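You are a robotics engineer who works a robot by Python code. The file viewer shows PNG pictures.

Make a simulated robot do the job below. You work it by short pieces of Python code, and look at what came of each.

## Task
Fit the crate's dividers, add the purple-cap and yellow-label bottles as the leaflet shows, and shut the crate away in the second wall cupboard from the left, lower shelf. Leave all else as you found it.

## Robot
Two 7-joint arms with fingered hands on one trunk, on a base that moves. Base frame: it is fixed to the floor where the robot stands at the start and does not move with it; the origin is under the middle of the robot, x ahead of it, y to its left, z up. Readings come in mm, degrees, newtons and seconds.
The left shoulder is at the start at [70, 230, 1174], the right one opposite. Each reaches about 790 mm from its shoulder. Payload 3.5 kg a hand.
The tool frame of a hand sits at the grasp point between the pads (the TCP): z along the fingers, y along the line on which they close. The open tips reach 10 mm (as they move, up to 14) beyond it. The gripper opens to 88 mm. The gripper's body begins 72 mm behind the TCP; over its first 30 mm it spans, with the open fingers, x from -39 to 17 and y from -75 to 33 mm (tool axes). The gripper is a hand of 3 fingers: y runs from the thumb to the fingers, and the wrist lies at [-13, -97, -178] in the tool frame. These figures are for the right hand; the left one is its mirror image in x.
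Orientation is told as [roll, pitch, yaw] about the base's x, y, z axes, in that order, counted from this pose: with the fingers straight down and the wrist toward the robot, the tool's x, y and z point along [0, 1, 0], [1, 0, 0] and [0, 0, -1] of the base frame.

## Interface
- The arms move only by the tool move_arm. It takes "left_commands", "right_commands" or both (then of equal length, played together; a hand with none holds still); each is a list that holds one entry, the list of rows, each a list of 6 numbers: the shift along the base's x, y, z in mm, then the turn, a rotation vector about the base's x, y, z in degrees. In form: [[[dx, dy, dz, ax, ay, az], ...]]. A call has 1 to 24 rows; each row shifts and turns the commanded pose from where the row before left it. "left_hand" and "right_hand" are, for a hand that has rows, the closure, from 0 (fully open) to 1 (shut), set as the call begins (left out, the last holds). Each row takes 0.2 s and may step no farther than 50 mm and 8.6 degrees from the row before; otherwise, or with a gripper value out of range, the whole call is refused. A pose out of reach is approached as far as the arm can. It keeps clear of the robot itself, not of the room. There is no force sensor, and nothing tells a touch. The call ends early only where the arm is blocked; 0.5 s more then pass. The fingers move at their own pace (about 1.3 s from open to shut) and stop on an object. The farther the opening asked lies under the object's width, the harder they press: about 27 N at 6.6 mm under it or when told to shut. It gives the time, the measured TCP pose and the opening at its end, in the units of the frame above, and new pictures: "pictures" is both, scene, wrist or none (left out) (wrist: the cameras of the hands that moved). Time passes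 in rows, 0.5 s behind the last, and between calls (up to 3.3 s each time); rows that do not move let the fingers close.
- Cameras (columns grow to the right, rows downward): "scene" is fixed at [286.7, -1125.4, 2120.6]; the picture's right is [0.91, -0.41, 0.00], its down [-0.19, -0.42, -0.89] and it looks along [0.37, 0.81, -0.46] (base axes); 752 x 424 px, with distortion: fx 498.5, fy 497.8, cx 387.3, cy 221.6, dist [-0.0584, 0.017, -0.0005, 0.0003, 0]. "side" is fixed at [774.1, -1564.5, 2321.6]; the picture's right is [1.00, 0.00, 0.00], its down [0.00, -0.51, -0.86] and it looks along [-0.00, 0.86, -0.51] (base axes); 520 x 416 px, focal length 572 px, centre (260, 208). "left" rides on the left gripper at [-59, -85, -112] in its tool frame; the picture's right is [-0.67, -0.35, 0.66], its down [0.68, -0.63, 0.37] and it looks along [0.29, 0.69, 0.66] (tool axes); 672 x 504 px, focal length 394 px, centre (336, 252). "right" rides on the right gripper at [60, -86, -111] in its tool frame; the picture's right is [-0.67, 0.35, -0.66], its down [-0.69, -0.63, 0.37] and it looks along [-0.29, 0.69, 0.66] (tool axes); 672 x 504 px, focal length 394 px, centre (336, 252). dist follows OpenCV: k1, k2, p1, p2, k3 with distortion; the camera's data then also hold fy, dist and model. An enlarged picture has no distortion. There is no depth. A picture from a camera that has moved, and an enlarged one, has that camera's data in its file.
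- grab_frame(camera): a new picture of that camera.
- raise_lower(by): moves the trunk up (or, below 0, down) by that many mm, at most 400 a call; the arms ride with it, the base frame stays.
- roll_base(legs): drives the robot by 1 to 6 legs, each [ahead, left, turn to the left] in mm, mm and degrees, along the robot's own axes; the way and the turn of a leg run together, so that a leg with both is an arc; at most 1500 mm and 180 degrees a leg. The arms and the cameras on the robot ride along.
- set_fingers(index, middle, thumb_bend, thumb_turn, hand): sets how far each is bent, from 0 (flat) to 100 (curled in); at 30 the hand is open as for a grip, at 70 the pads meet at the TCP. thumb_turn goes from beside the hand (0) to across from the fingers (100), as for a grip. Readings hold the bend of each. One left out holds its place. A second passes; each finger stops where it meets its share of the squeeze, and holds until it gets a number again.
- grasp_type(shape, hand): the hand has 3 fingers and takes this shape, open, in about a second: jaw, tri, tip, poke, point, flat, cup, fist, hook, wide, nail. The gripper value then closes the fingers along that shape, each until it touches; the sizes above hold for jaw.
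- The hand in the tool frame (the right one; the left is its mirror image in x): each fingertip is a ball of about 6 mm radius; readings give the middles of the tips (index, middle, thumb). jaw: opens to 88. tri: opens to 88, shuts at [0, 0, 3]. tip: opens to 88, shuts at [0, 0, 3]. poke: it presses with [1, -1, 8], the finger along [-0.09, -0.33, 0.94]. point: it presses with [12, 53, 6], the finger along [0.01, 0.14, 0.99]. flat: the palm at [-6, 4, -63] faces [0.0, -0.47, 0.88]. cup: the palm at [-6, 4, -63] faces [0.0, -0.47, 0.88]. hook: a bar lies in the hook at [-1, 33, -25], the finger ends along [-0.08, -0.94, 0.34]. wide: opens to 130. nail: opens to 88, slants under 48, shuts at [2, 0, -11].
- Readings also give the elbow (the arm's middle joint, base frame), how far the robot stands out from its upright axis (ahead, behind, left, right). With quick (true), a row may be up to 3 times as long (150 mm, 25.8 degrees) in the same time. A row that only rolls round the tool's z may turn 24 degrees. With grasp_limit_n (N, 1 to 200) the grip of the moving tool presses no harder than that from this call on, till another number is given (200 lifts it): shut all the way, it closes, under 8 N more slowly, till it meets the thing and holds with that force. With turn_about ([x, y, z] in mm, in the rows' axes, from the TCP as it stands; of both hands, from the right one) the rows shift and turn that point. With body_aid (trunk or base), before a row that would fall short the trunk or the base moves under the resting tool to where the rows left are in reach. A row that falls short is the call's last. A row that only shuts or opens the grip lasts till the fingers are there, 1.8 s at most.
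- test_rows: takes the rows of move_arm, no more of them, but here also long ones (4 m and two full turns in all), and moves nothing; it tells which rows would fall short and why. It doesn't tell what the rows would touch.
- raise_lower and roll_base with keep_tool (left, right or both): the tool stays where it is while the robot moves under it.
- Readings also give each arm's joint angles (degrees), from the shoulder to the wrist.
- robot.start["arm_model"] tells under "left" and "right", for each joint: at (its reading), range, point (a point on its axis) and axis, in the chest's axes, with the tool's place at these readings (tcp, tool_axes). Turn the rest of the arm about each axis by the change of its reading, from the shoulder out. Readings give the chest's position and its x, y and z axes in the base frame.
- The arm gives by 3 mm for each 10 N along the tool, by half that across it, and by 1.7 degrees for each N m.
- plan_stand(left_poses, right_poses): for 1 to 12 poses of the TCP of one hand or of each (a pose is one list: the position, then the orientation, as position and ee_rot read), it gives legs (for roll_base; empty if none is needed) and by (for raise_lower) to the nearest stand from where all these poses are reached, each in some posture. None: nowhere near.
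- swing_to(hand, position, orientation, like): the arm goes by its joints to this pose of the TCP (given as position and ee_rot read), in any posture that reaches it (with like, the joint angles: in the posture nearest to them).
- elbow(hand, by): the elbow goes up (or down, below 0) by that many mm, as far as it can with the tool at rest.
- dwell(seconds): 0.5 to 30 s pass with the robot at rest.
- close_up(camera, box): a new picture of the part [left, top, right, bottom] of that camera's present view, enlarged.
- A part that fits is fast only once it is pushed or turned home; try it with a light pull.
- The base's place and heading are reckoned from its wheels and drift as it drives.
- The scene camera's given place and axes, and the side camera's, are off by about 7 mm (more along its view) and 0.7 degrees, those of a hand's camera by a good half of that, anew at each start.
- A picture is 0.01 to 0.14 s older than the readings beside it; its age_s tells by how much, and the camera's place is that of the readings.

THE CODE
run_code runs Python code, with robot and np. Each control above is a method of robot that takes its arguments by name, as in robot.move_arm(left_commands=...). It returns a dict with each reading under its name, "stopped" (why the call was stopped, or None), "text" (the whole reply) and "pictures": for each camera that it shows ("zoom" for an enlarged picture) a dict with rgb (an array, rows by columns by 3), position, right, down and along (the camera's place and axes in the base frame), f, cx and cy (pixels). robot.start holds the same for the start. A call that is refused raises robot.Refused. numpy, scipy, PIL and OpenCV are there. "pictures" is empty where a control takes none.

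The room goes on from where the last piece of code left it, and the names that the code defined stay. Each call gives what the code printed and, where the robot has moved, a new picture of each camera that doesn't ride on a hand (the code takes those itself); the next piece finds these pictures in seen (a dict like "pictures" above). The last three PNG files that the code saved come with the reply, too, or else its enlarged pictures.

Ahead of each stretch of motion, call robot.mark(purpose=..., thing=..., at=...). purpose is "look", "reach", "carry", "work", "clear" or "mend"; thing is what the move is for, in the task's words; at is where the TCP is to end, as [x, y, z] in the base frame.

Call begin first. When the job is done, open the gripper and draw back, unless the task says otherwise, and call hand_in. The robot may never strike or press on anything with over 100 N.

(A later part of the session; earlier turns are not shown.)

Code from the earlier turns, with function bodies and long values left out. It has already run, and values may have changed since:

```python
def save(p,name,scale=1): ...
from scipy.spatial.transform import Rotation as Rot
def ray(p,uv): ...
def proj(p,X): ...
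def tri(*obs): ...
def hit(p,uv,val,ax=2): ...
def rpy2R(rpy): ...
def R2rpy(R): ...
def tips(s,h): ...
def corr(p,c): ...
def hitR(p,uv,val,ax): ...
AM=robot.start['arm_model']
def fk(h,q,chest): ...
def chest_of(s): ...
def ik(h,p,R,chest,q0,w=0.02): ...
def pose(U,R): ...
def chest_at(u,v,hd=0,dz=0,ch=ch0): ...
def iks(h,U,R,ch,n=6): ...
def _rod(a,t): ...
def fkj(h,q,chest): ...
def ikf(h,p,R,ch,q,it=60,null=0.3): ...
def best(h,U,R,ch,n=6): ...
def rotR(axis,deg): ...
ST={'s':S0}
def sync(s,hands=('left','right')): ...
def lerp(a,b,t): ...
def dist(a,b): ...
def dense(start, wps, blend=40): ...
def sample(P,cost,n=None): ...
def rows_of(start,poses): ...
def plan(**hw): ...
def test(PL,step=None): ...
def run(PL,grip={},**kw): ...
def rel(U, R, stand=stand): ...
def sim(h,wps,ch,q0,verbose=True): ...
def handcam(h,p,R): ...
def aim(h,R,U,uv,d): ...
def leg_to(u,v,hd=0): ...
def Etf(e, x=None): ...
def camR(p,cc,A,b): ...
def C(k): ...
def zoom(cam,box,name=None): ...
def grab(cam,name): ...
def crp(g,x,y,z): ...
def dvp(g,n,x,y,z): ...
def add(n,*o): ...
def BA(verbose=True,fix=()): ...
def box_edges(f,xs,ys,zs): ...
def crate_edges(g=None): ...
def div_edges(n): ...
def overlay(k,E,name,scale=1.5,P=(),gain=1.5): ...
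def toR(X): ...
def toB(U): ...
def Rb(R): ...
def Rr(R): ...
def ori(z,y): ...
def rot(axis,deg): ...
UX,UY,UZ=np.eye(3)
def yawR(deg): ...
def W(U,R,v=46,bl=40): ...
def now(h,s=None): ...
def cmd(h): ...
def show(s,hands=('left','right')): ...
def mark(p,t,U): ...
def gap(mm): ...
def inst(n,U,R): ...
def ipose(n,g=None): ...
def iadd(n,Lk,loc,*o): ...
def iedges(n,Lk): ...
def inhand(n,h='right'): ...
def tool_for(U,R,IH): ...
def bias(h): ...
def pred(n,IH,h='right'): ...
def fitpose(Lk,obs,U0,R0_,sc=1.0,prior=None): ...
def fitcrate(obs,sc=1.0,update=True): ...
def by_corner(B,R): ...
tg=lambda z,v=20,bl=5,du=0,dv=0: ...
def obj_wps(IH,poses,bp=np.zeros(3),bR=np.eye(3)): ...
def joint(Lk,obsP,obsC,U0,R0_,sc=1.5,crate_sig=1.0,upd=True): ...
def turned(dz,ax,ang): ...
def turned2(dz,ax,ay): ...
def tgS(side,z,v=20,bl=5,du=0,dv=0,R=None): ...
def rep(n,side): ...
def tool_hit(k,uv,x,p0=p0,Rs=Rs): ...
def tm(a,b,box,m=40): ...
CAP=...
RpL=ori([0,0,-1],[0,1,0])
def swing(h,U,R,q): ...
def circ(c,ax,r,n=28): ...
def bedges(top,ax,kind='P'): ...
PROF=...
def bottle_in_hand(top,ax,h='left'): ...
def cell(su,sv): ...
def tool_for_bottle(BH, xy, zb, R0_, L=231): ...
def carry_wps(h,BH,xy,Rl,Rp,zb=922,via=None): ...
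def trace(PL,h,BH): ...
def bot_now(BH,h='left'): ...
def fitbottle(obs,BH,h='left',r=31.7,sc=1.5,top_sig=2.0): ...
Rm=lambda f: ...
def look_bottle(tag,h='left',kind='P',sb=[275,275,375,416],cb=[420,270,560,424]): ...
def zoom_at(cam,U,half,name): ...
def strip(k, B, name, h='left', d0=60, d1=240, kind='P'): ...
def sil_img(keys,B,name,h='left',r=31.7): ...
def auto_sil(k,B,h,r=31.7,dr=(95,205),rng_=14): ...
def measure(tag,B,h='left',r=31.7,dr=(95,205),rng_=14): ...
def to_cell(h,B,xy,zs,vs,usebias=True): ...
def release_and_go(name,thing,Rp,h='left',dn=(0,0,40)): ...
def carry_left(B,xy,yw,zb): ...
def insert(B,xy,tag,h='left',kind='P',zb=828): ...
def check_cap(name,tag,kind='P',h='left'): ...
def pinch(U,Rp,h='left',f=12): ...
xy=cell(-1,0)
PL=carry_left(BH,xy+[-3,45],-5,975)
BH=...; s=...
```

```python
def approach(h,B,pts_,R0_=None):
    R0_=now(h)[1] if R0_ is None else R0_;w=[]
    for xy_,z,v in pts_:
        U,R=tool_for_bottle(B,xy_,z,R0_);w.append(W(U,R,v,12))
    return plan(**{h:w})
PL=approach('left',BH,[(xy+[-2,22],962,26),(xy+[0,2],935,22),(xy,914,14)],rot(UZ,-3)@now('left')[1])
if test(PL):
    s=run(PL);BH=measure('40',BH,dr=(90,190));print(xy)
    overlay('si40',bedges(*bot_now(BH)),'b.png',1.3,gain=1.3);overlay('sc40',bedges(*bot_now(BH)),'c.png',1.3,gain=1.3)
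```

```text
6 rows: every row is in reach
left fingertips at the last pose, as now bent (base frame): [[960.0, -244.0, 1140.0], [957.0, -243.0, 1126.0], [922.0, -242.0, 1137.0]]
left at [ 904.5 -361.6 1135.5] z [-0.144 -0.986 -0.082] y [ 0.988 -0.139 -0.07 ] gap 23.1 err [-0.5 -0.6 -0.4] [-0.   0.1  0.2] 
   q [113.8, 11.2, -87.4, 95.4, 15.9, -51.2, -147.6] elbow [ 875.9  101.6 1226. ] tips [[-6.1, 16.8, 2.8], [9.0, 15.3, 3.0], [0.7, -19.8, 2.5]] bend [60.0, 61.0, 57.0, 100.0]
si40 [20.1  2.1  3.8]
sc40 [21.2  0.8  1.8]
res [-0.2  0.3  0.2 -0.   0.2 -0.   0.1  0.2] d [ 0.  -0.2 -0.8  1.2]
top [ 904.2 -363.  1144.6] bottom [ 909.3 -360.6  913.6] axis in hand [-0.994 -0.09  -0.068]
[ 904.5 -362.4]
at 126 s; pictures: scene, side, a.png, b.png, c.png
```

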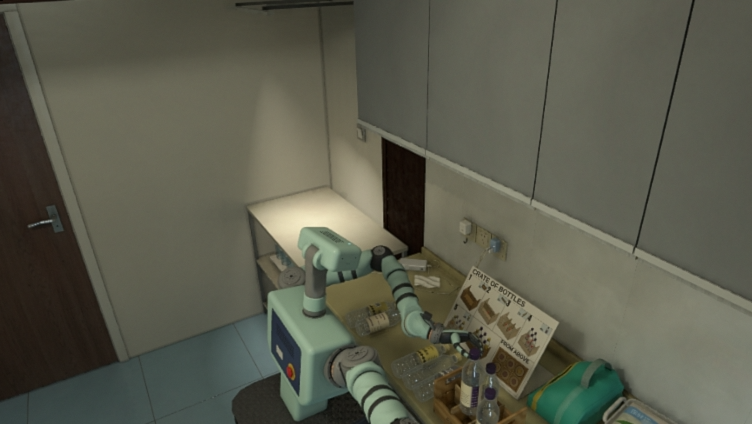

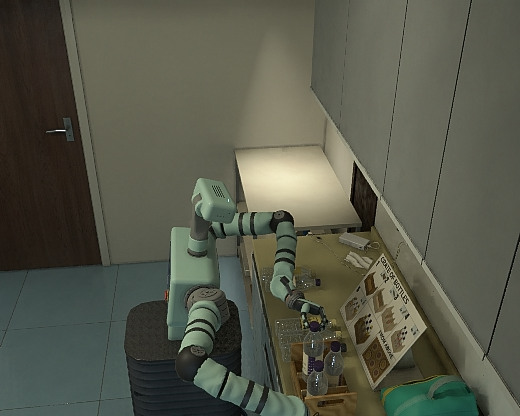

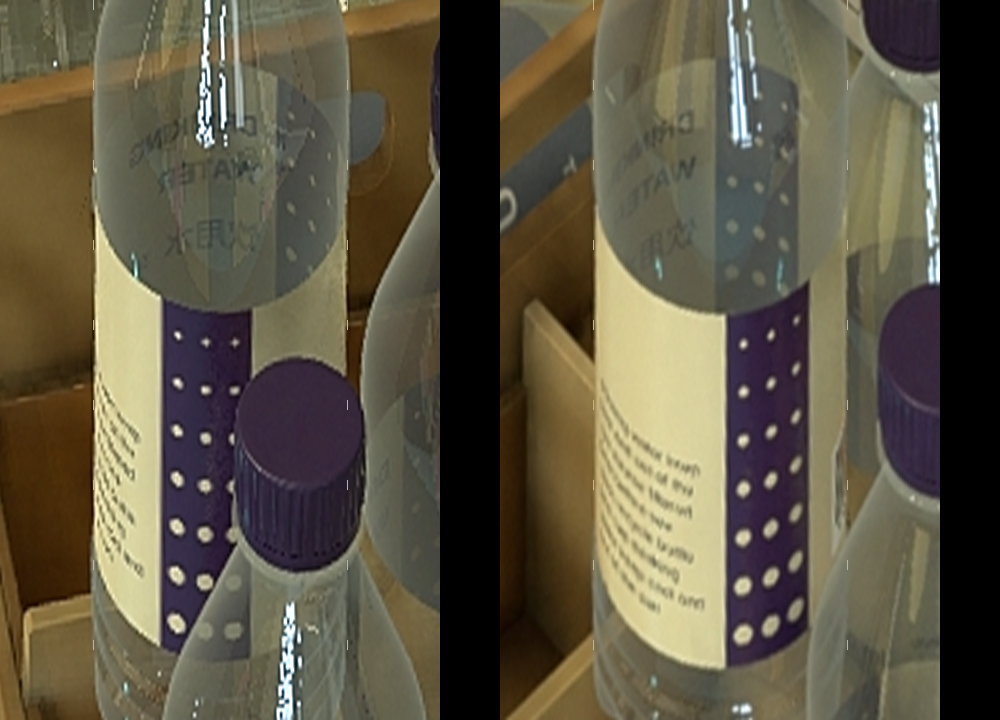

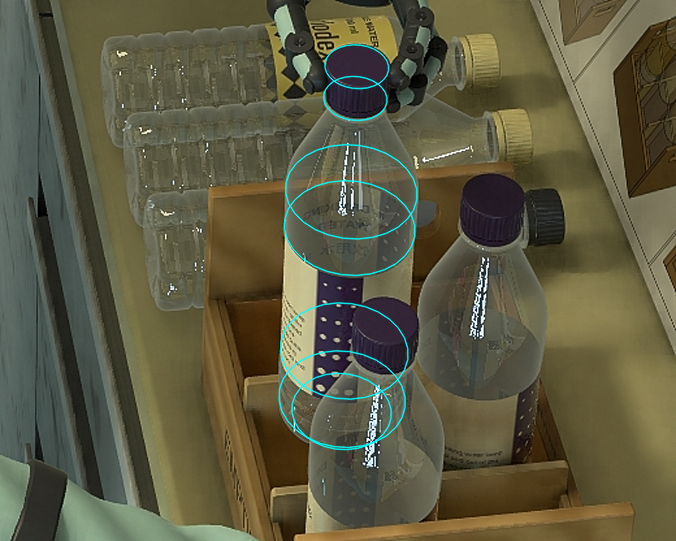

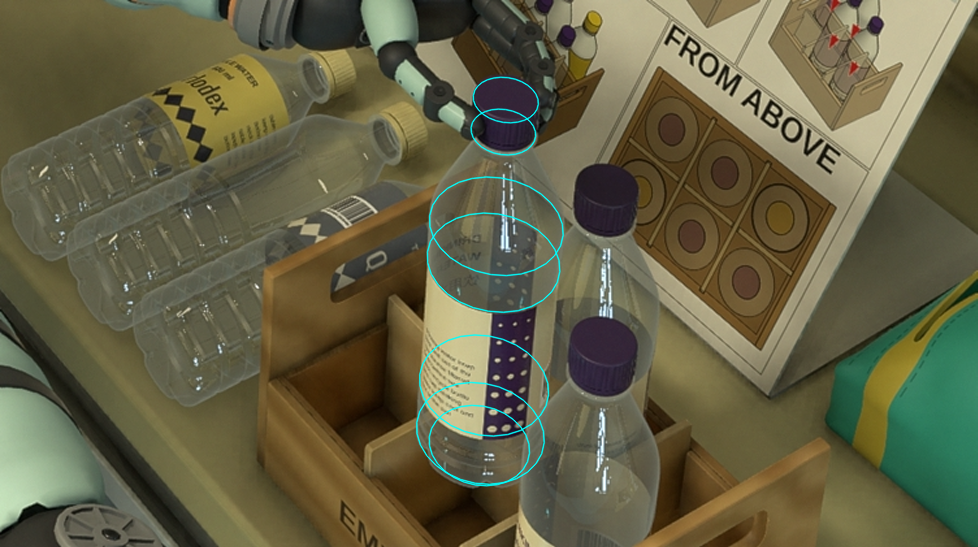

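```python
def insert(B,xy,tag,h='left',kind='P',zb=829):
    PL=to_cell(h,B,xy,[909,890,zb],[8,11,18])
    if test(PL):
        s=run(PL);t,a=bot_now(B,h);print(t,t-231*a)
        zoom_at('side',t-a*115,42,'si'+tag);zoom_at('scene',t-a*100,44,'sc'+tag)
        overlay('si'+tag,bedges(t,a,kind),'b.png',1.3,gain=1.3);overlay('sc'+tag,bedges(t,a,kind),'c.png',1.3,gain=1.3)
insert(BH,xy+[-.5,0],'41')
```

```text
8 rows: every row is in reach
left fingertips at the last pose, as now bent (base frame): [[959.0, -244.0, 1056.0], [956.0, -243.0, 1041.0], [922.0, -242.0, 1053.0]]
left at [ 903.1 -359.8 1050.6] z [-0.145 -0.987 -0.073] y [ 0.986 -0.139 -0.089] gap 23.1 err [-1.5  0.7 -0.8] [0.2 0.  0.2] 
   q [102.5, 6.2, -92.0, 92.1, 3.3, -53.1, -143.2] elbow [ 879.7   99.6 1157.8] tips [[-6.1, 16.8, 2.8], [9.0, 15.3, 3.0], [0.7, -19.8, 2.5]] bend [60.0, 61.0, 57.0, 100.0]
[ 903.  -361.2 1059.7] [ 903.4 -360.1  828.7]
at 128 s; pictures: scene, side, b.png, c.png
```

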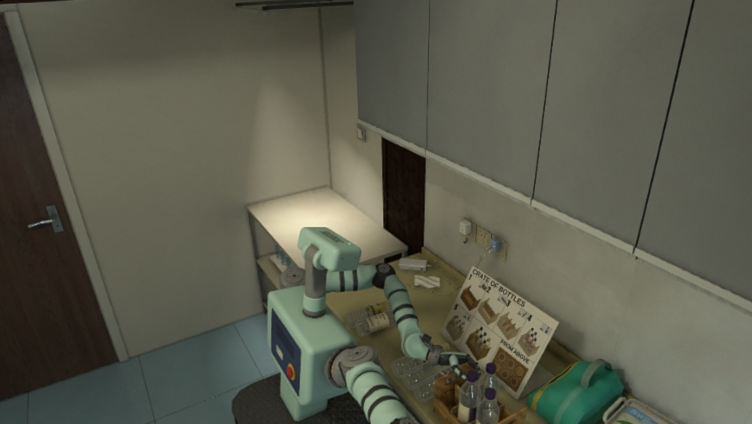

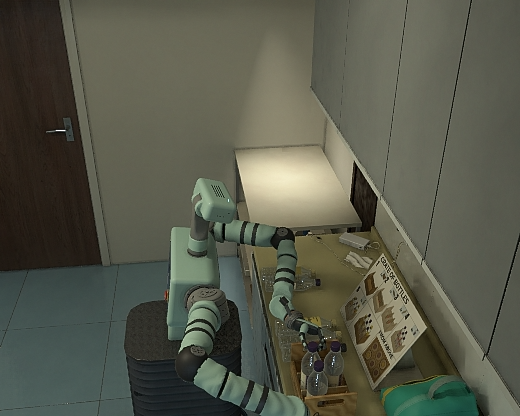

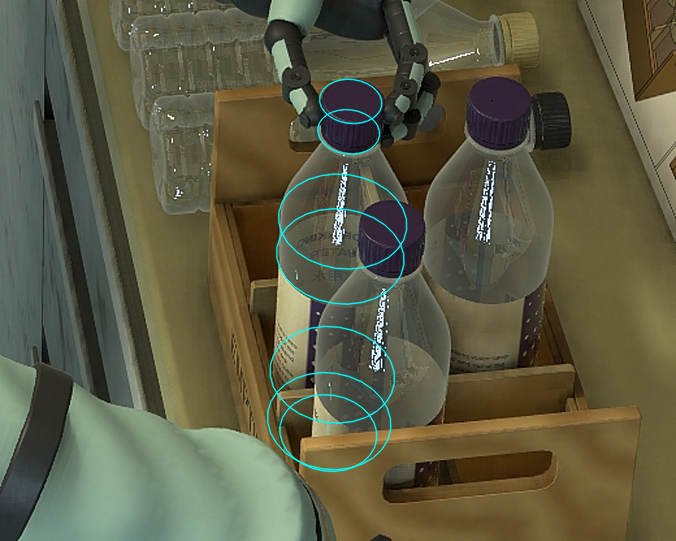

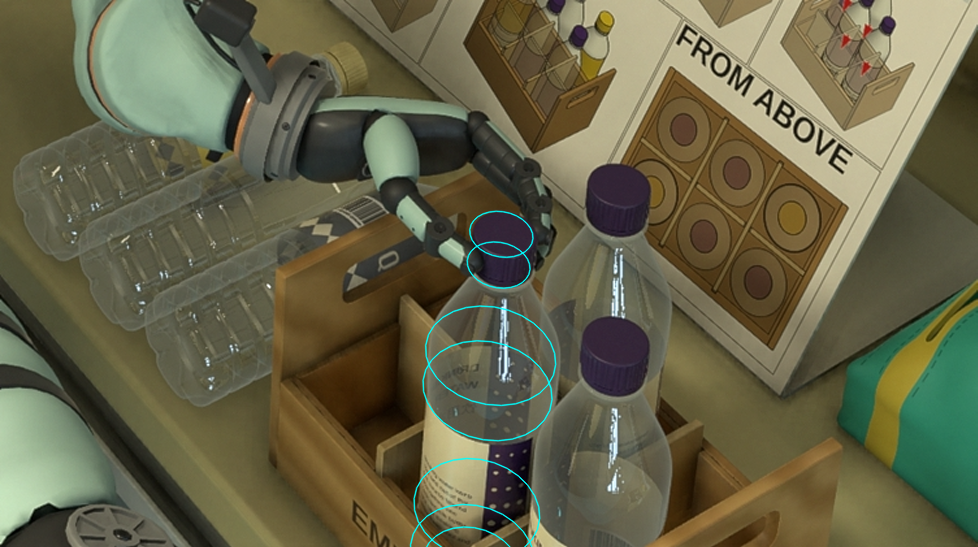

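```python
Rp4=rot(UY,-6)@RpL
s=release_and_go('P4','purple-cap bottle',Rp4)
if s:
    check_cap('P4','42');test(plan(left=[W([1059,215,854],Rp4,18)]))
```

```text
left at [ 903.1 -359.7 1051. ] z [-0.145 -0.987 -0.073] y [ 0.986 -0.139 -0.089] gap 45.5 err [-1.5  0.8 -0.4] [0.2 0.  0.2] 
   q [102.6, 6.2, -92.0, 92.1, 3.5, -53.2, -143.2] elbow [ 879.7   97.9 1156.4] tips [[-4.9, 29.8, 3.1], [10.7, 28.6, 4.6], [0.0, -31.2, 2.3]] bend [49.0, 48.0, 50.0, 100.0]
21 rows: every row is in reach
left fingertips at the last pose, as now bent (base frame): [[1023.0, 380.0, 892.0], [1009.0, 378.0, 889.0], [1026.0, 320.0, 892.0]]
left at [1060.6  216.6  895. ] z [ 0.103  0.003 -0.995] y [0.002 1.    0.003] gap 45.5 err [-0.6  1.6  0.7] [ 0.2  0.1 -0.1] 
   q [101.2, 49.2, -107.3, 91.4, 114.1, -109.6, -169.1] elbow [ 870.3  316.2 1210.1] tips [[-4.9, 29.8, 3.1], [10.7, 28.6, 4.6], [0.2, -31.1, 2.7]] bend [49.0, 48.0, 50.0, 100.0]
4 rows: every row is in reach
left fingertips at the last pose, as now bent (base frame): [[1021.0, 380.0, 851.0], [1006.0, 378.0, 849.0], [1024.0, 320.0, 851.0]]
at 134 s; pictures: scene, side, a.png, b.png
```

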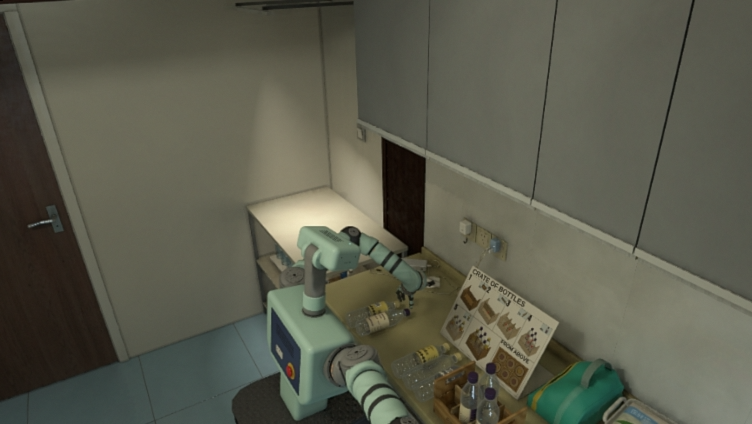

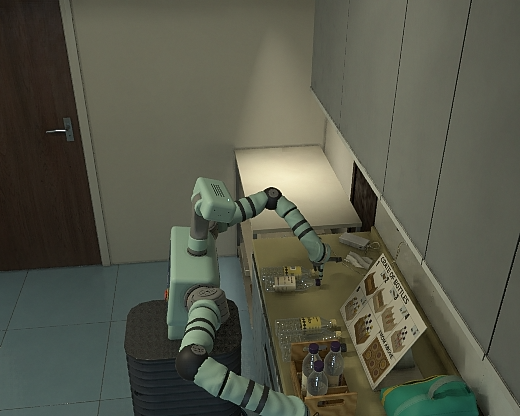

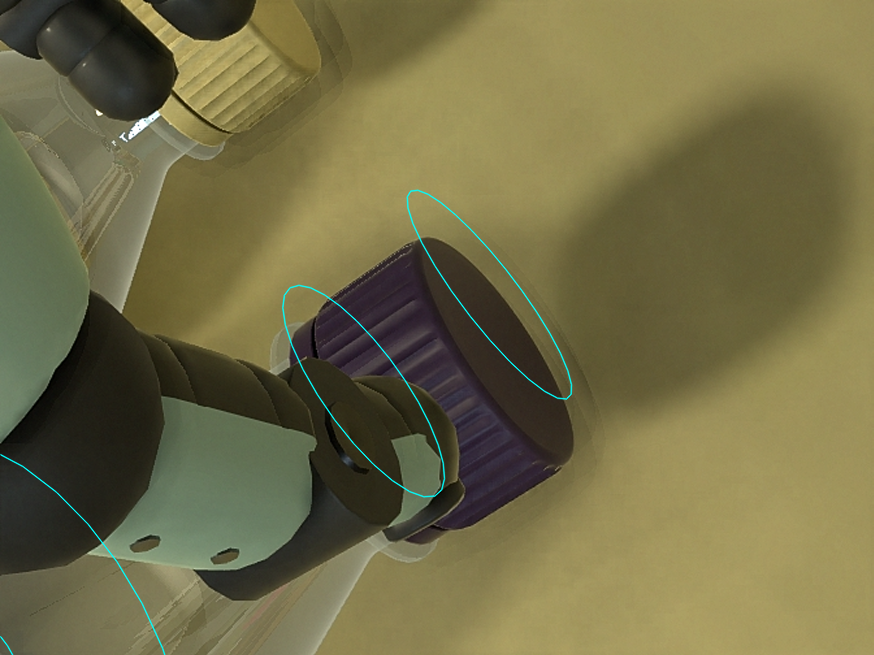

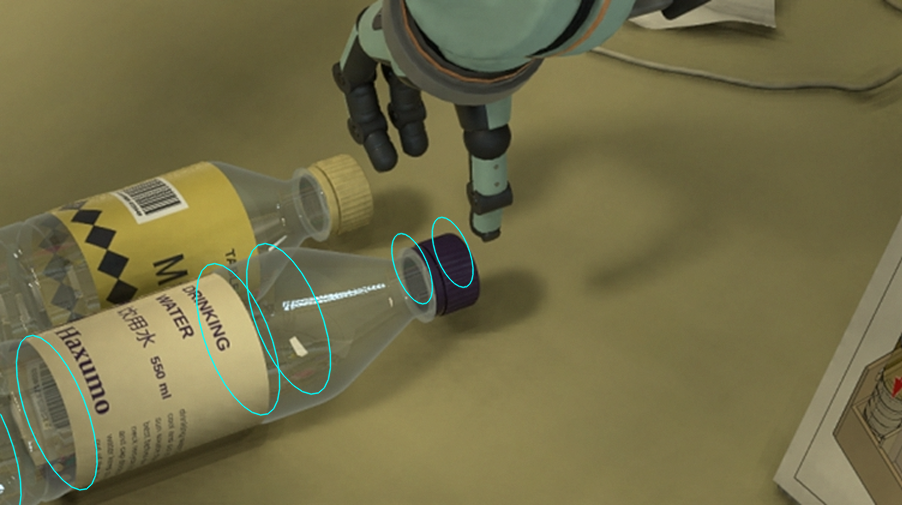

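```python
print(hit(C('h42'),np.array([497,349])/1.3,854.2),hit(C('sc42'),np.array([459,268])/1.2,854.2),tri((C('h42'),np.array([497,349])/1.3),(C('sc42'),np.array([459,268])/1.2)))
top=np.array([1068,205,854.2])
overlay('h42',bedges(top,UX),'a.png',1.3,gain=1.6);overlay('sc42',bedges(top,UX),'b.png',1.2,gain=1.4)
zoom('side',[255,255,345,327],'si42');overlay('si42',bedges(top,UX)+bedges(np.array(CAP['Y1'])+[8,0,0],UX,'Y'),'c.png',1.7,gain=1.4)
```

```text
[1065.4  208.2  854.2] [1064.7  204.8  854.2] (array([1065.6,  207.7,  852.8]), array([1.2, 1.2]))
at 134 s; pictures: a.png, b.png, c.png
```

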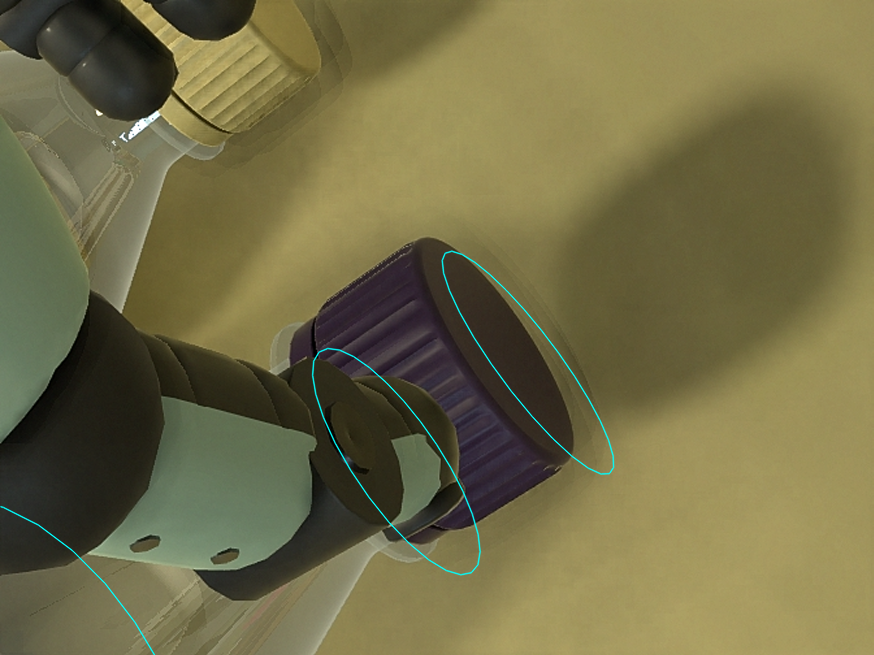

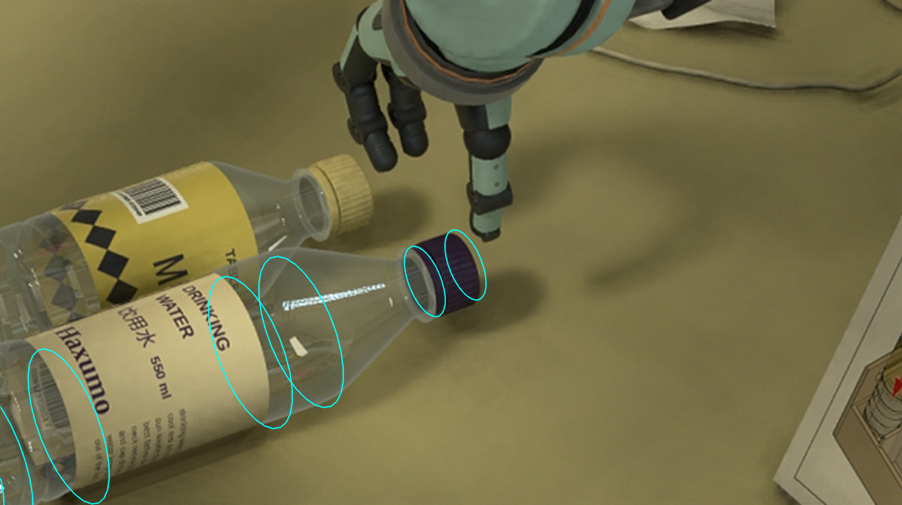

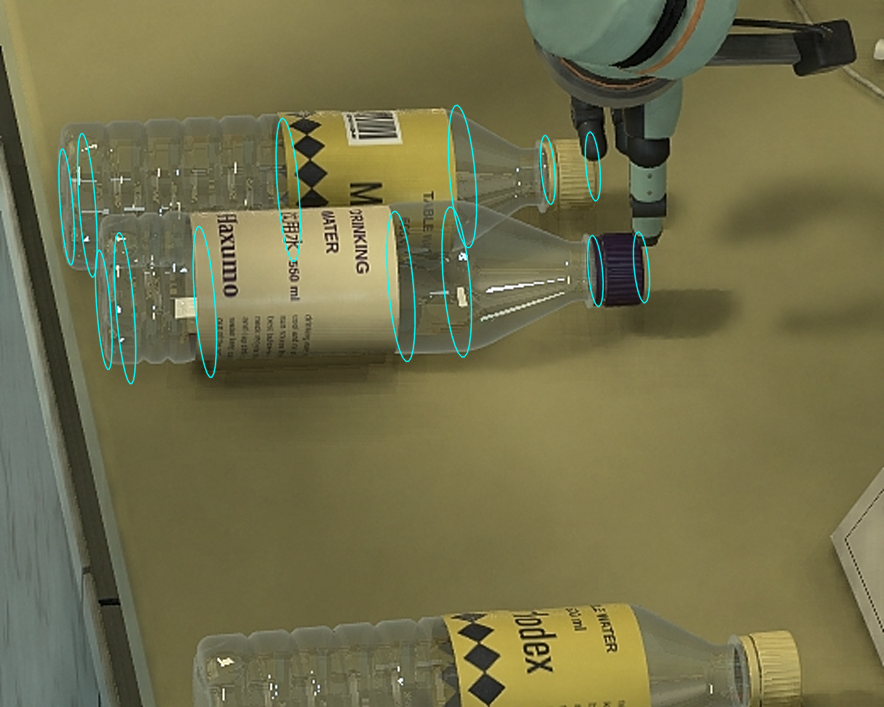

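```python
Rp4=rot(UZ,-2.7)@rot(UY,-6)@RpL
s=run(plan(left=[W([1058,207.3,878],Rp4,18,6),W([1057.6,207.3,854.5],Rp4,16)]))
s=robot.move_arm(left_commands=[[[0]*6]],left_hand=1.0,grasp_limit_n=12);ST['s']=s;show(s,['left'])
BH=bottle_in_hand([1066,207,854.2],rot(UZ,-2.7)@UX);BH=(BH[0],Rot.from_rotvec([0,np.radians(-5),0]).apply(BH[1])+[0,-.04,0]);BH=(BH[0],BH[1]/np.linalg.norm(BH[1]));print(BH[0],np.array2string(BH[1],precision=3))
xy=cell(1,1);PL=carry_left(BH,xy+[0,25],3,975)
if 18<s['left_finger_gap']<32 and test(PL):
    mark('carry','purple-cap bottle',np.r_[xy,1051]);s=run(PL)
    BH=measure('43',BH,rng_=30);print(xy)
    overlay('si43',bedges(*bot_now(BH)),'b.png',1.3,gain=1.3);overlay('sc43',bedges(*bot_now(BH)),'c.png',1.3,gain=1.3)
```

```text
left at [1056.3  208.   854.8] z [ 0.106 -0.002 -0.994] y [0.047 0.999 0.003] gap 45.5 err [-1.3  0.7  0.3] [ 0.2 -0.1 -0. ] 
   q [96.5, 46.5, -107.1, 90.8, 107.8, -106.4, -168.9] elbow [ 873.8  312.5 1183.2] tips [[-4.9, 29.8, 3.1], [10.7, 28.6, 4.6], [0.2, -31.1, 2.7]] bend [49.0, 48.0, 50.0, 100.0]
left at [1056.5  207.7  854.4] z [ 0.106 -0.002 -0.994] y [0.047 0.999 0.003] gap 24.9 err [-1.1  0.4 -0.1] [ 0.2 -0.1 -0. ] 
   q [96.5, 46.4, -107.1, 90.7, 107.8, -106.3, -169.0] elbow [ 871.9  311.1 1184.6] tips [[-4.7, 16.5, 2.6], [10.4, 15.8, 3.1], [-0.1, -22.6, 1.7]] bend [60.0, 60.0, 57.0, 100.0]
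[-9.5 -0.3  1.2] [-0.999 -0.04   0.019]
19 rows: every row is in reach
left fingertips at the last pose, as now bent (base frame): [[1020.0, -133.0, 1214.0], [1018.0, -134.0, 1199.0], [981.0, -140.0, 1210.0]]
left at [ 977.1 -263.3 1207.4] z [ 0.051 -0.999  0.016] y [ 0.998  0.05  -0.044] gap 22.3 err [-1.3 -0.4 -2.1] [ 0.2  0.2 -0.1] 
   q [108.5, 28.0, -79.7, 106.2, 20.6, -58.4, -151.7] elbow [ 887.3  196.5 1234.5] tips [[-6.1, 15.3, 3.3], [9.2, 15.8, 4.1], [-0.8, -18.8, 2.1]] bend [61.0, 62.0, 58.0, 100.0]
si43 [22.3  2.   5.2]
sc43 [20.9  2.2  7. ]
res [-0.  -0.2 -0.2 -0.2  0.6 -0.8 -0.5  0.2] d [0.5 0.5 1.8 1.1]
top [ 976.7 -263.9 1216.9] bottom [ 980.7 -270.4  986. ] axis in hand [-0.998 -0.06  -0.013]
[ 978.6 -289. ]
at 141 s; pictures: scene, side, a.png, b.png, c.png
```

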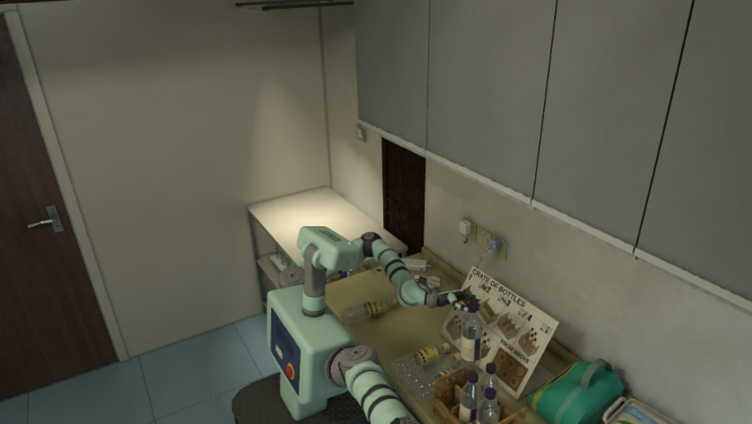

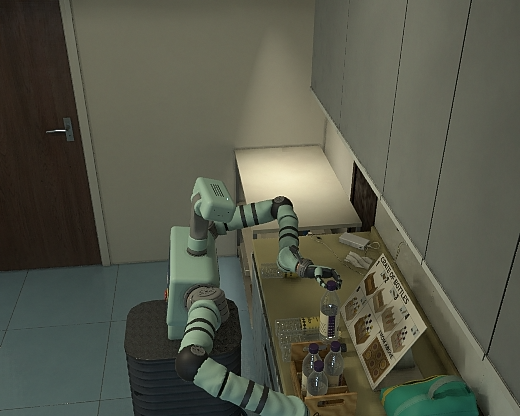

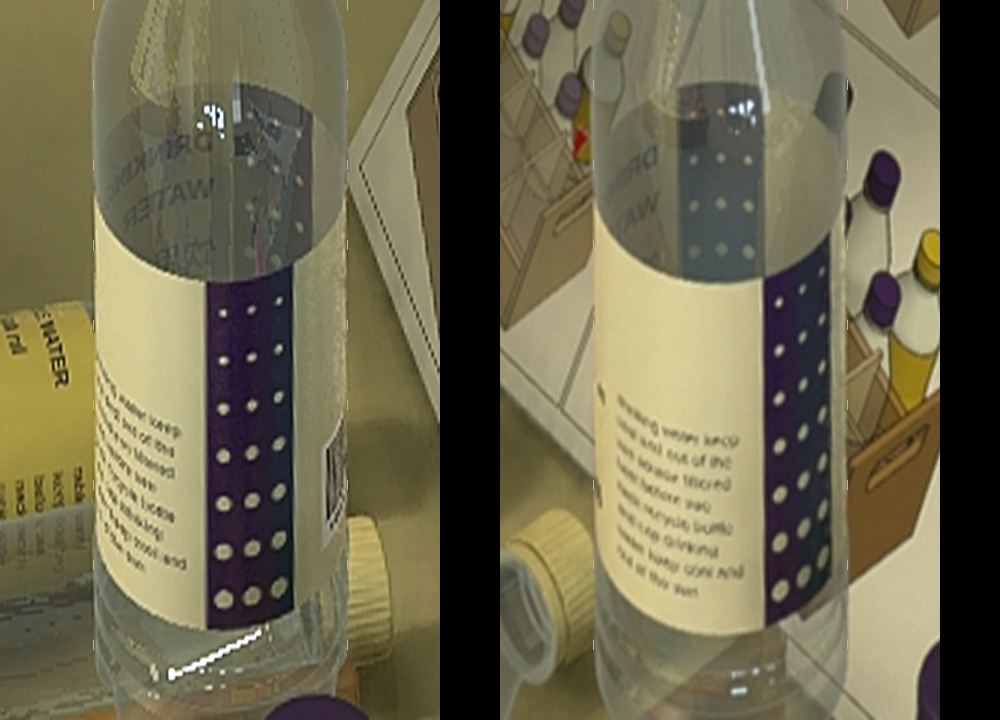

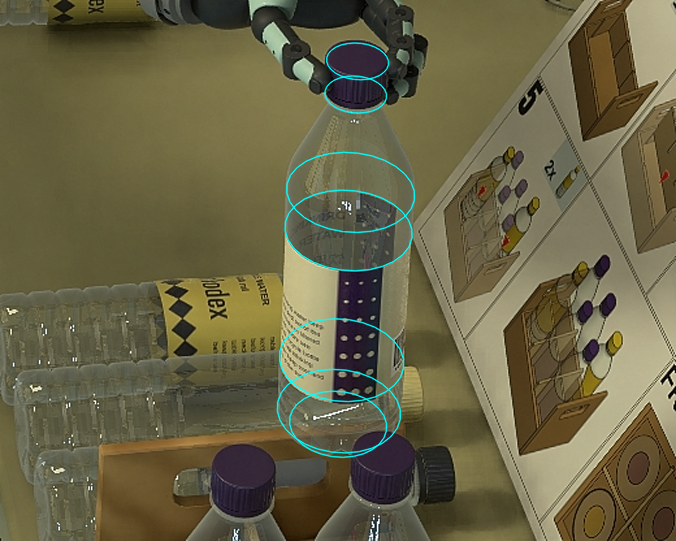

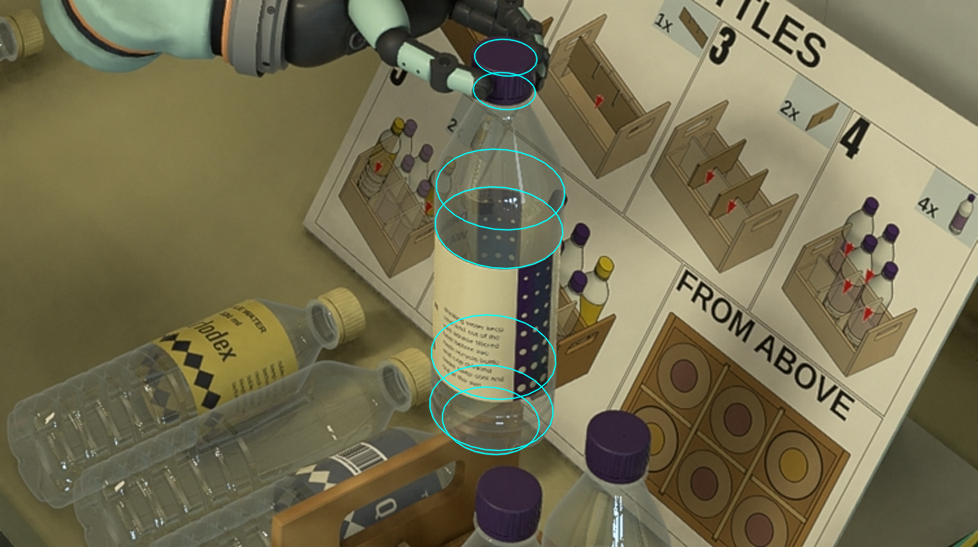

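```python
PL=approach('left',BH,[(xy+[0,-1],974,22),(xy,914,22)])
if test(PL):
    s=run(PL);BH=measure('44',BH,dr=(90,185));print(xy)
    overlay('si44',bedges(*bot_now(BH)),'b.png',1.3,gain=1.3)
```

```text
6 rows: every row is in reach
left fingertips at the last pose, as now bent (base frame): [[1023.0, -159.0, 1141.0], [1021.0, -159.0, 1126.0], [988.0, -164.0, 1138.0]]
left at [ 977.6 -289.3 1133.3] z [ 0.051 -0.999 -0.016] y [ 0.997  0.052 -0.058] gap 21.3 err [-1.2 -1.2 -2.2] [ 0.2 -0.1  0. ] 
   q [102.5, 20.4, -84.0, 100.8, 12.9, -59.5, -149.1] elbow [ 892.9  168.9 1189.4] tips [[-6.1, 15.3, 3.3], [9.1, 15.2, 4.8], [-0.8, -18.8, 2.1]] bend [61.0, 62.0, 58.0, 100.0]
si44 [19.5  1.6  2.8]
sc44 [21.3  1.6  3.8]
res [-0.3  0.2  0.  -0.2  0.2 -0.3 -0.2  0.1] d [ 0.1 -0.   1.1  0.6]
top [ 977.4 -290.1 1142.8] bottom [ 980.4 -293.6  911.8] axis in hand [-0.997 -0.07  -0.032]
[ 978.6 -289. ]
at 142 s; pictures: scene, side, a.png, b.png
```

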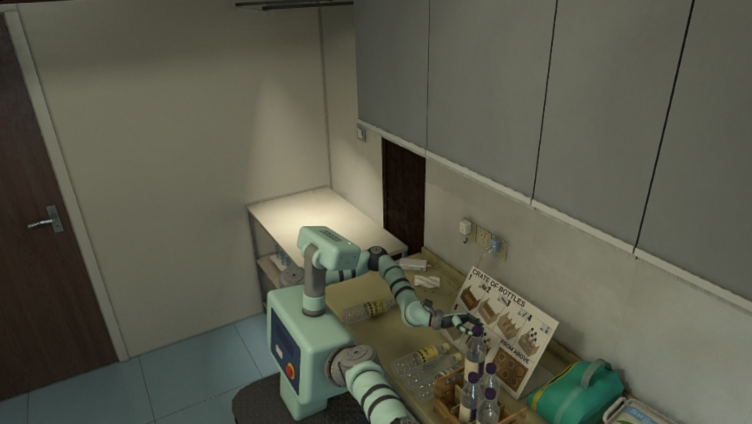

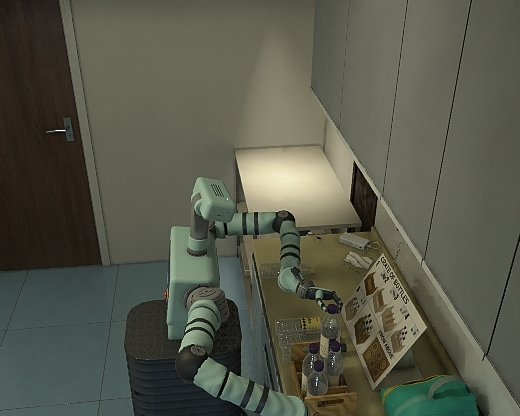

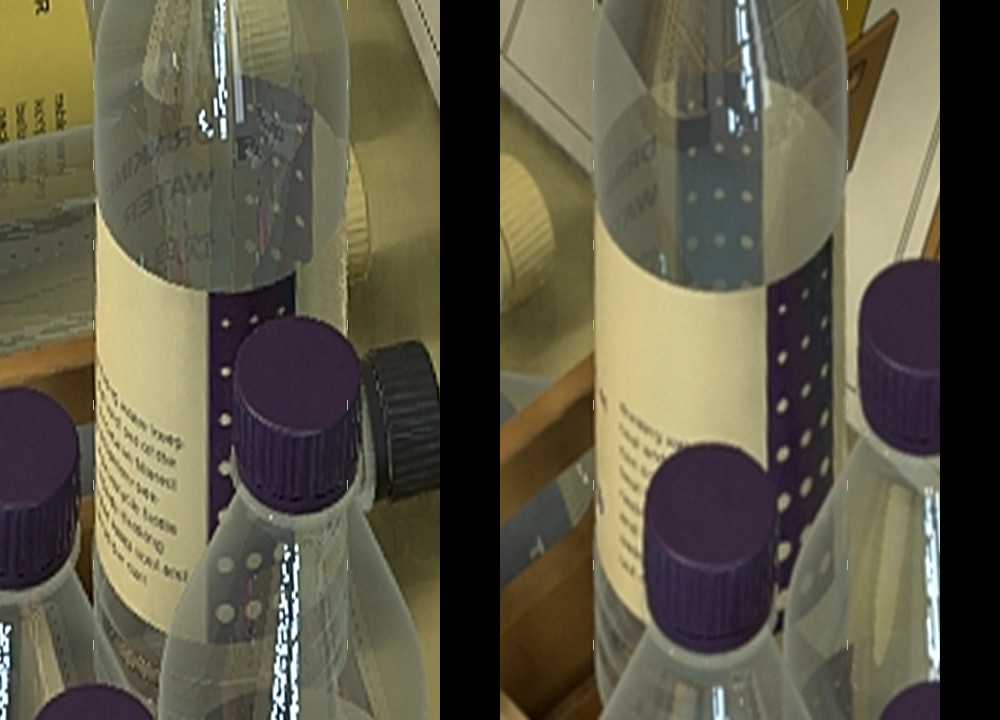

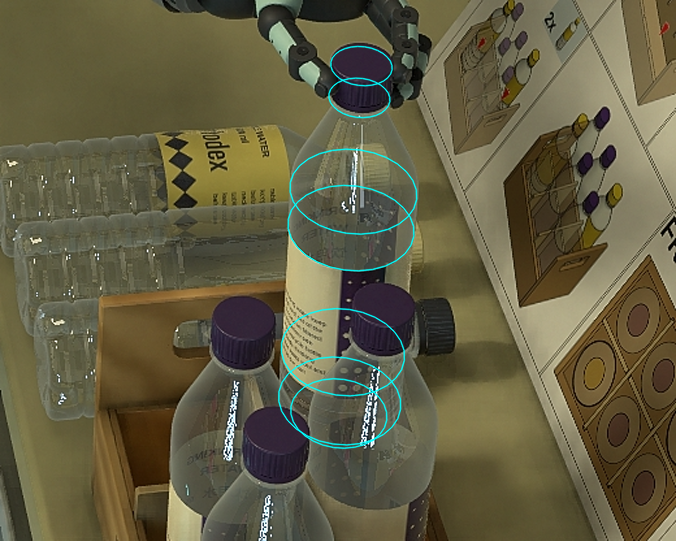

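```python
import inspect
insert(BH,xy,'45')
```

```text
7 rows: every row is in reach
left fingertips at the last pose, as now bent (base frame): [[1024.0, -157.0, 1057.0], [1022.0, -158.0, 1042.0], [989.0, -163.0, 1055.0]]
left at [ 980.3 -289.2 1052.7] z [ 0.05  -0.998 -0.026] y [ 0.996  0.052 -0.075] gap 21.4 err [ 0.5 -2.3 -0. ] [-0.2  0.2 -0. ] 
   q [93.4, 16.5, -88.7, 96.8, 1.1, -58.9, -145.2] elbow [ 891.5  163.2 1132.1] tips [[-6.1, 15.3, 3.3], [9.1, 15.2, 4.8], [1.1, -18.7, 1.8]] bend [61.0, 62.0, 58.0, 100.0]
[ 980.3 -290.  1062.2] [ 979.2 -291.4  831.2]
at 144 s; pictures: scene, side, b.png, c.png
```

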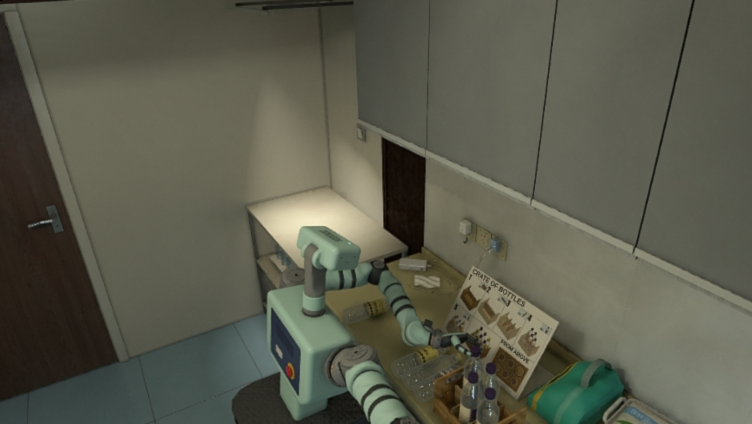

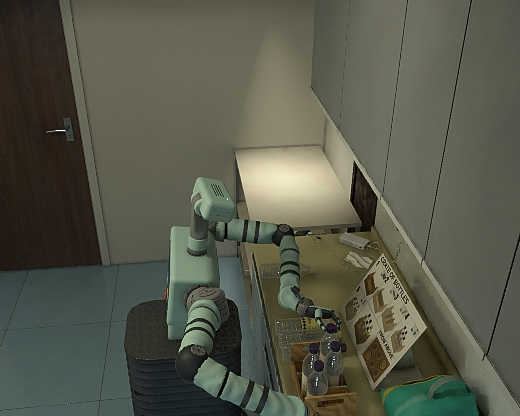

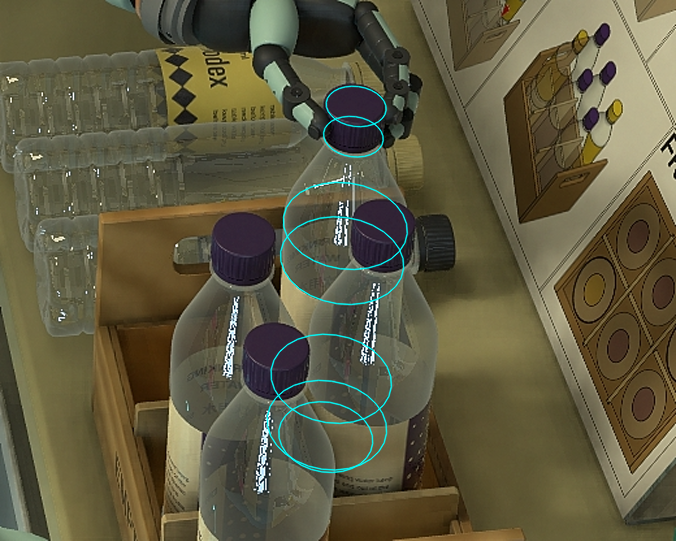

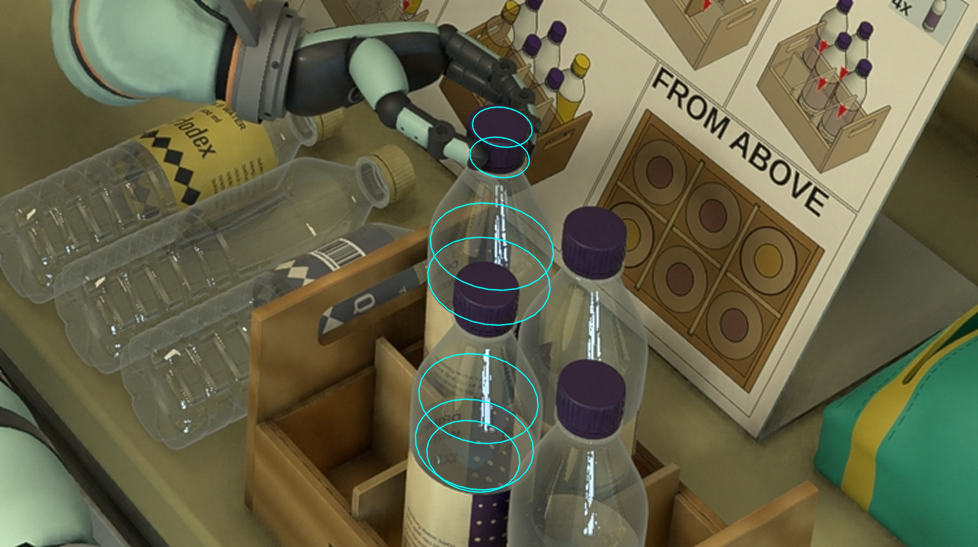

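```python
top=np.array(CAP['Y1'])+[8,0,0]
zoom_at('scene',top-[110,0,0],35,'scY1');overlay('scY1',bedges(top,UX,'Y'),'a.png',1.3,gain=1.4)
zoom_at('side',top-[110,0,0],40,'siY1');overlay('siY1',bedges(top,UX,'Y'),'b.png',1.3,gain=1.4)
ch=chest_of(ST['s']);print(AM['left']['range'])
q0=np.array(ST['s']['left_joint angles'])
for ln in [0,-8,-12,-16]:
  for rl in [0,-10,10]:
    R=rot(UY,ln)@rot(UX,rl)@RpL
    q,e,P=ikf('left',toB(np.array(CAP['Y1'])),Rb(R),ch,[90,30,-90,90,60,-40,-150],it=80)
    print(ln,rl,q.round(),round(e,1),R[:,2].round(2))
```

```text
[[-66.0, 170.0], [-23.0, 147.0], [-147.0, 147.0], [2.0, 144.0], [-164.0, 164.0], [-164.0, 164.0], [-172.0, 172.0]]
0 0 [  69.   52.  -68.   85.  104. -136. -171.] 9.1 [ 0.  0. -1.]
0 -10 [  55.   48.  -42.   86.  100. -144. -171.] 29.2 [ 0.  -0.2 -1. ]
0 10 [  80.   49.  -87.   83.  108. -134. -167.] 0.0 [ 0.   0.2 -1. ]
-8 0 [  77.   57.  -83.   92.   98. -120. -171.] 0.6 [ 0.1  0.  -1. ]
-8 -10 [  66.   60.  -67.   94.   95. -116. -171.] 33.9 [ 0.1 -0.2 -1. ]
-8 10 [  82.   52.  -92.   89.  102. -127. -162.] 0.0 [ 0.1  0.2 -1. ]
-12 0 [  79.   58.  -88.   95.   94. -114. -168.] 0.0 [ 0.2  0.  -1. ]
-12 -10 [  75.   64.  -81.   97.   92. -104. -171.] 26.9 [ 0.2 -0.2 -1. ]
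-12 10 [  83.   52.  -95.   92.   99. -124. -159.] 0.0 [ 0.2  0.2 -1. ]
-16 0 [  81.   59.  -92.   98.   91. -110. -165.] 0.0 [ 0.3  0.  -1. ]
-16 -10 [  81.   65.  -92.  101.   88.  -96. -171.] 14.8 [ 0.3 -0.2 -0.9]
-16 10 [  84.   53.  -97.   94.   96. -122. -155.] 0.0 [ 0.3  0.2 -0.9]
at 144 s; pictures: a.png, b.png
```

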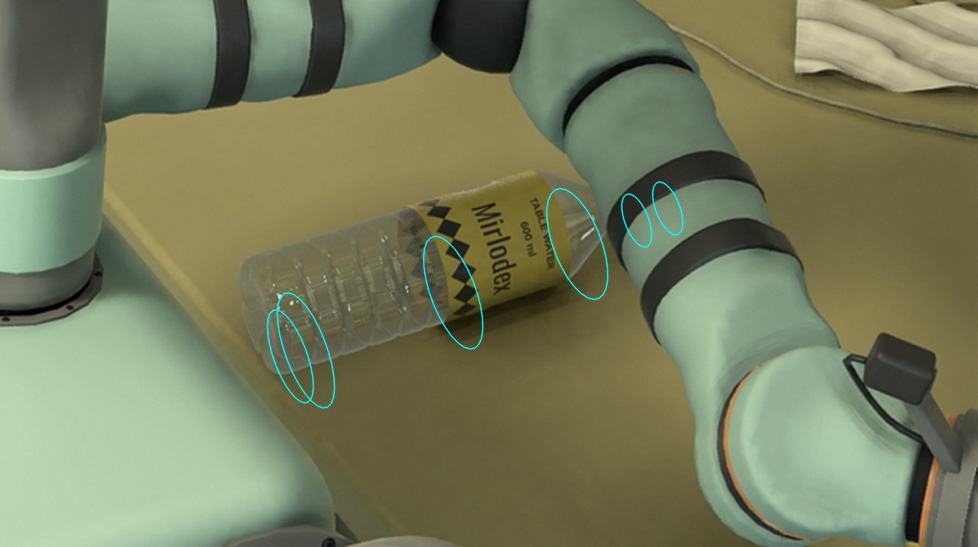

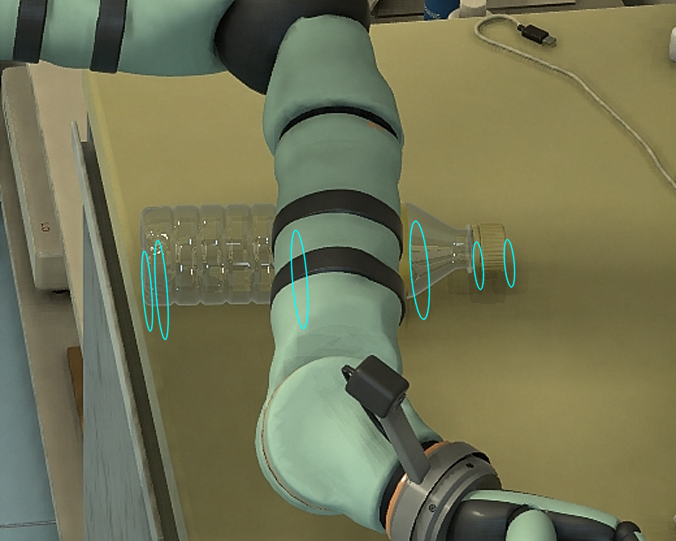

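```python
cs=C('siY1');cc=C('scY1')
print(hit(cs,np.array([503,246])/1.3,852.4,2),hit(cs,np.array([143,255])/1.3,852.4,2))
print(hit(cc,np.array([268,315])/1.3,852.4,2))
top=hit(cs,np.array([503,246])/1.3,852.4,2);b=hit(cs,np.array([143,255])/1.3,852.4,2);ax=(top-b)/np.linalg.norm(top-b);print(ax,np.linalg.norm(top-b))
overlay('scY1',bedges(top,ax,'Y'),'a.png',1.3,gain=1.4);overlay('siY1',bedges(top,ax,'Y'),'b.png',1.3,gain=1.4)
print(PROF)
```

```text
[1063.3  298.7  852.4] [833.8 318.  852.4]
[837.6 316.5 852.4]
[ 1.  -0.1  0. ] 230.30591267613883
{'P': [(0, 15), (20, 15), (80, 31.7), (104, 31.7), (188, 31.7), (222, 31.7), (231, 25)], 'Y': [(0, 15), (20, 15), (58, 31), (135, 31), (223, 31), (232, 25)]}
at 144 s; pictures: a.png, b.png
```

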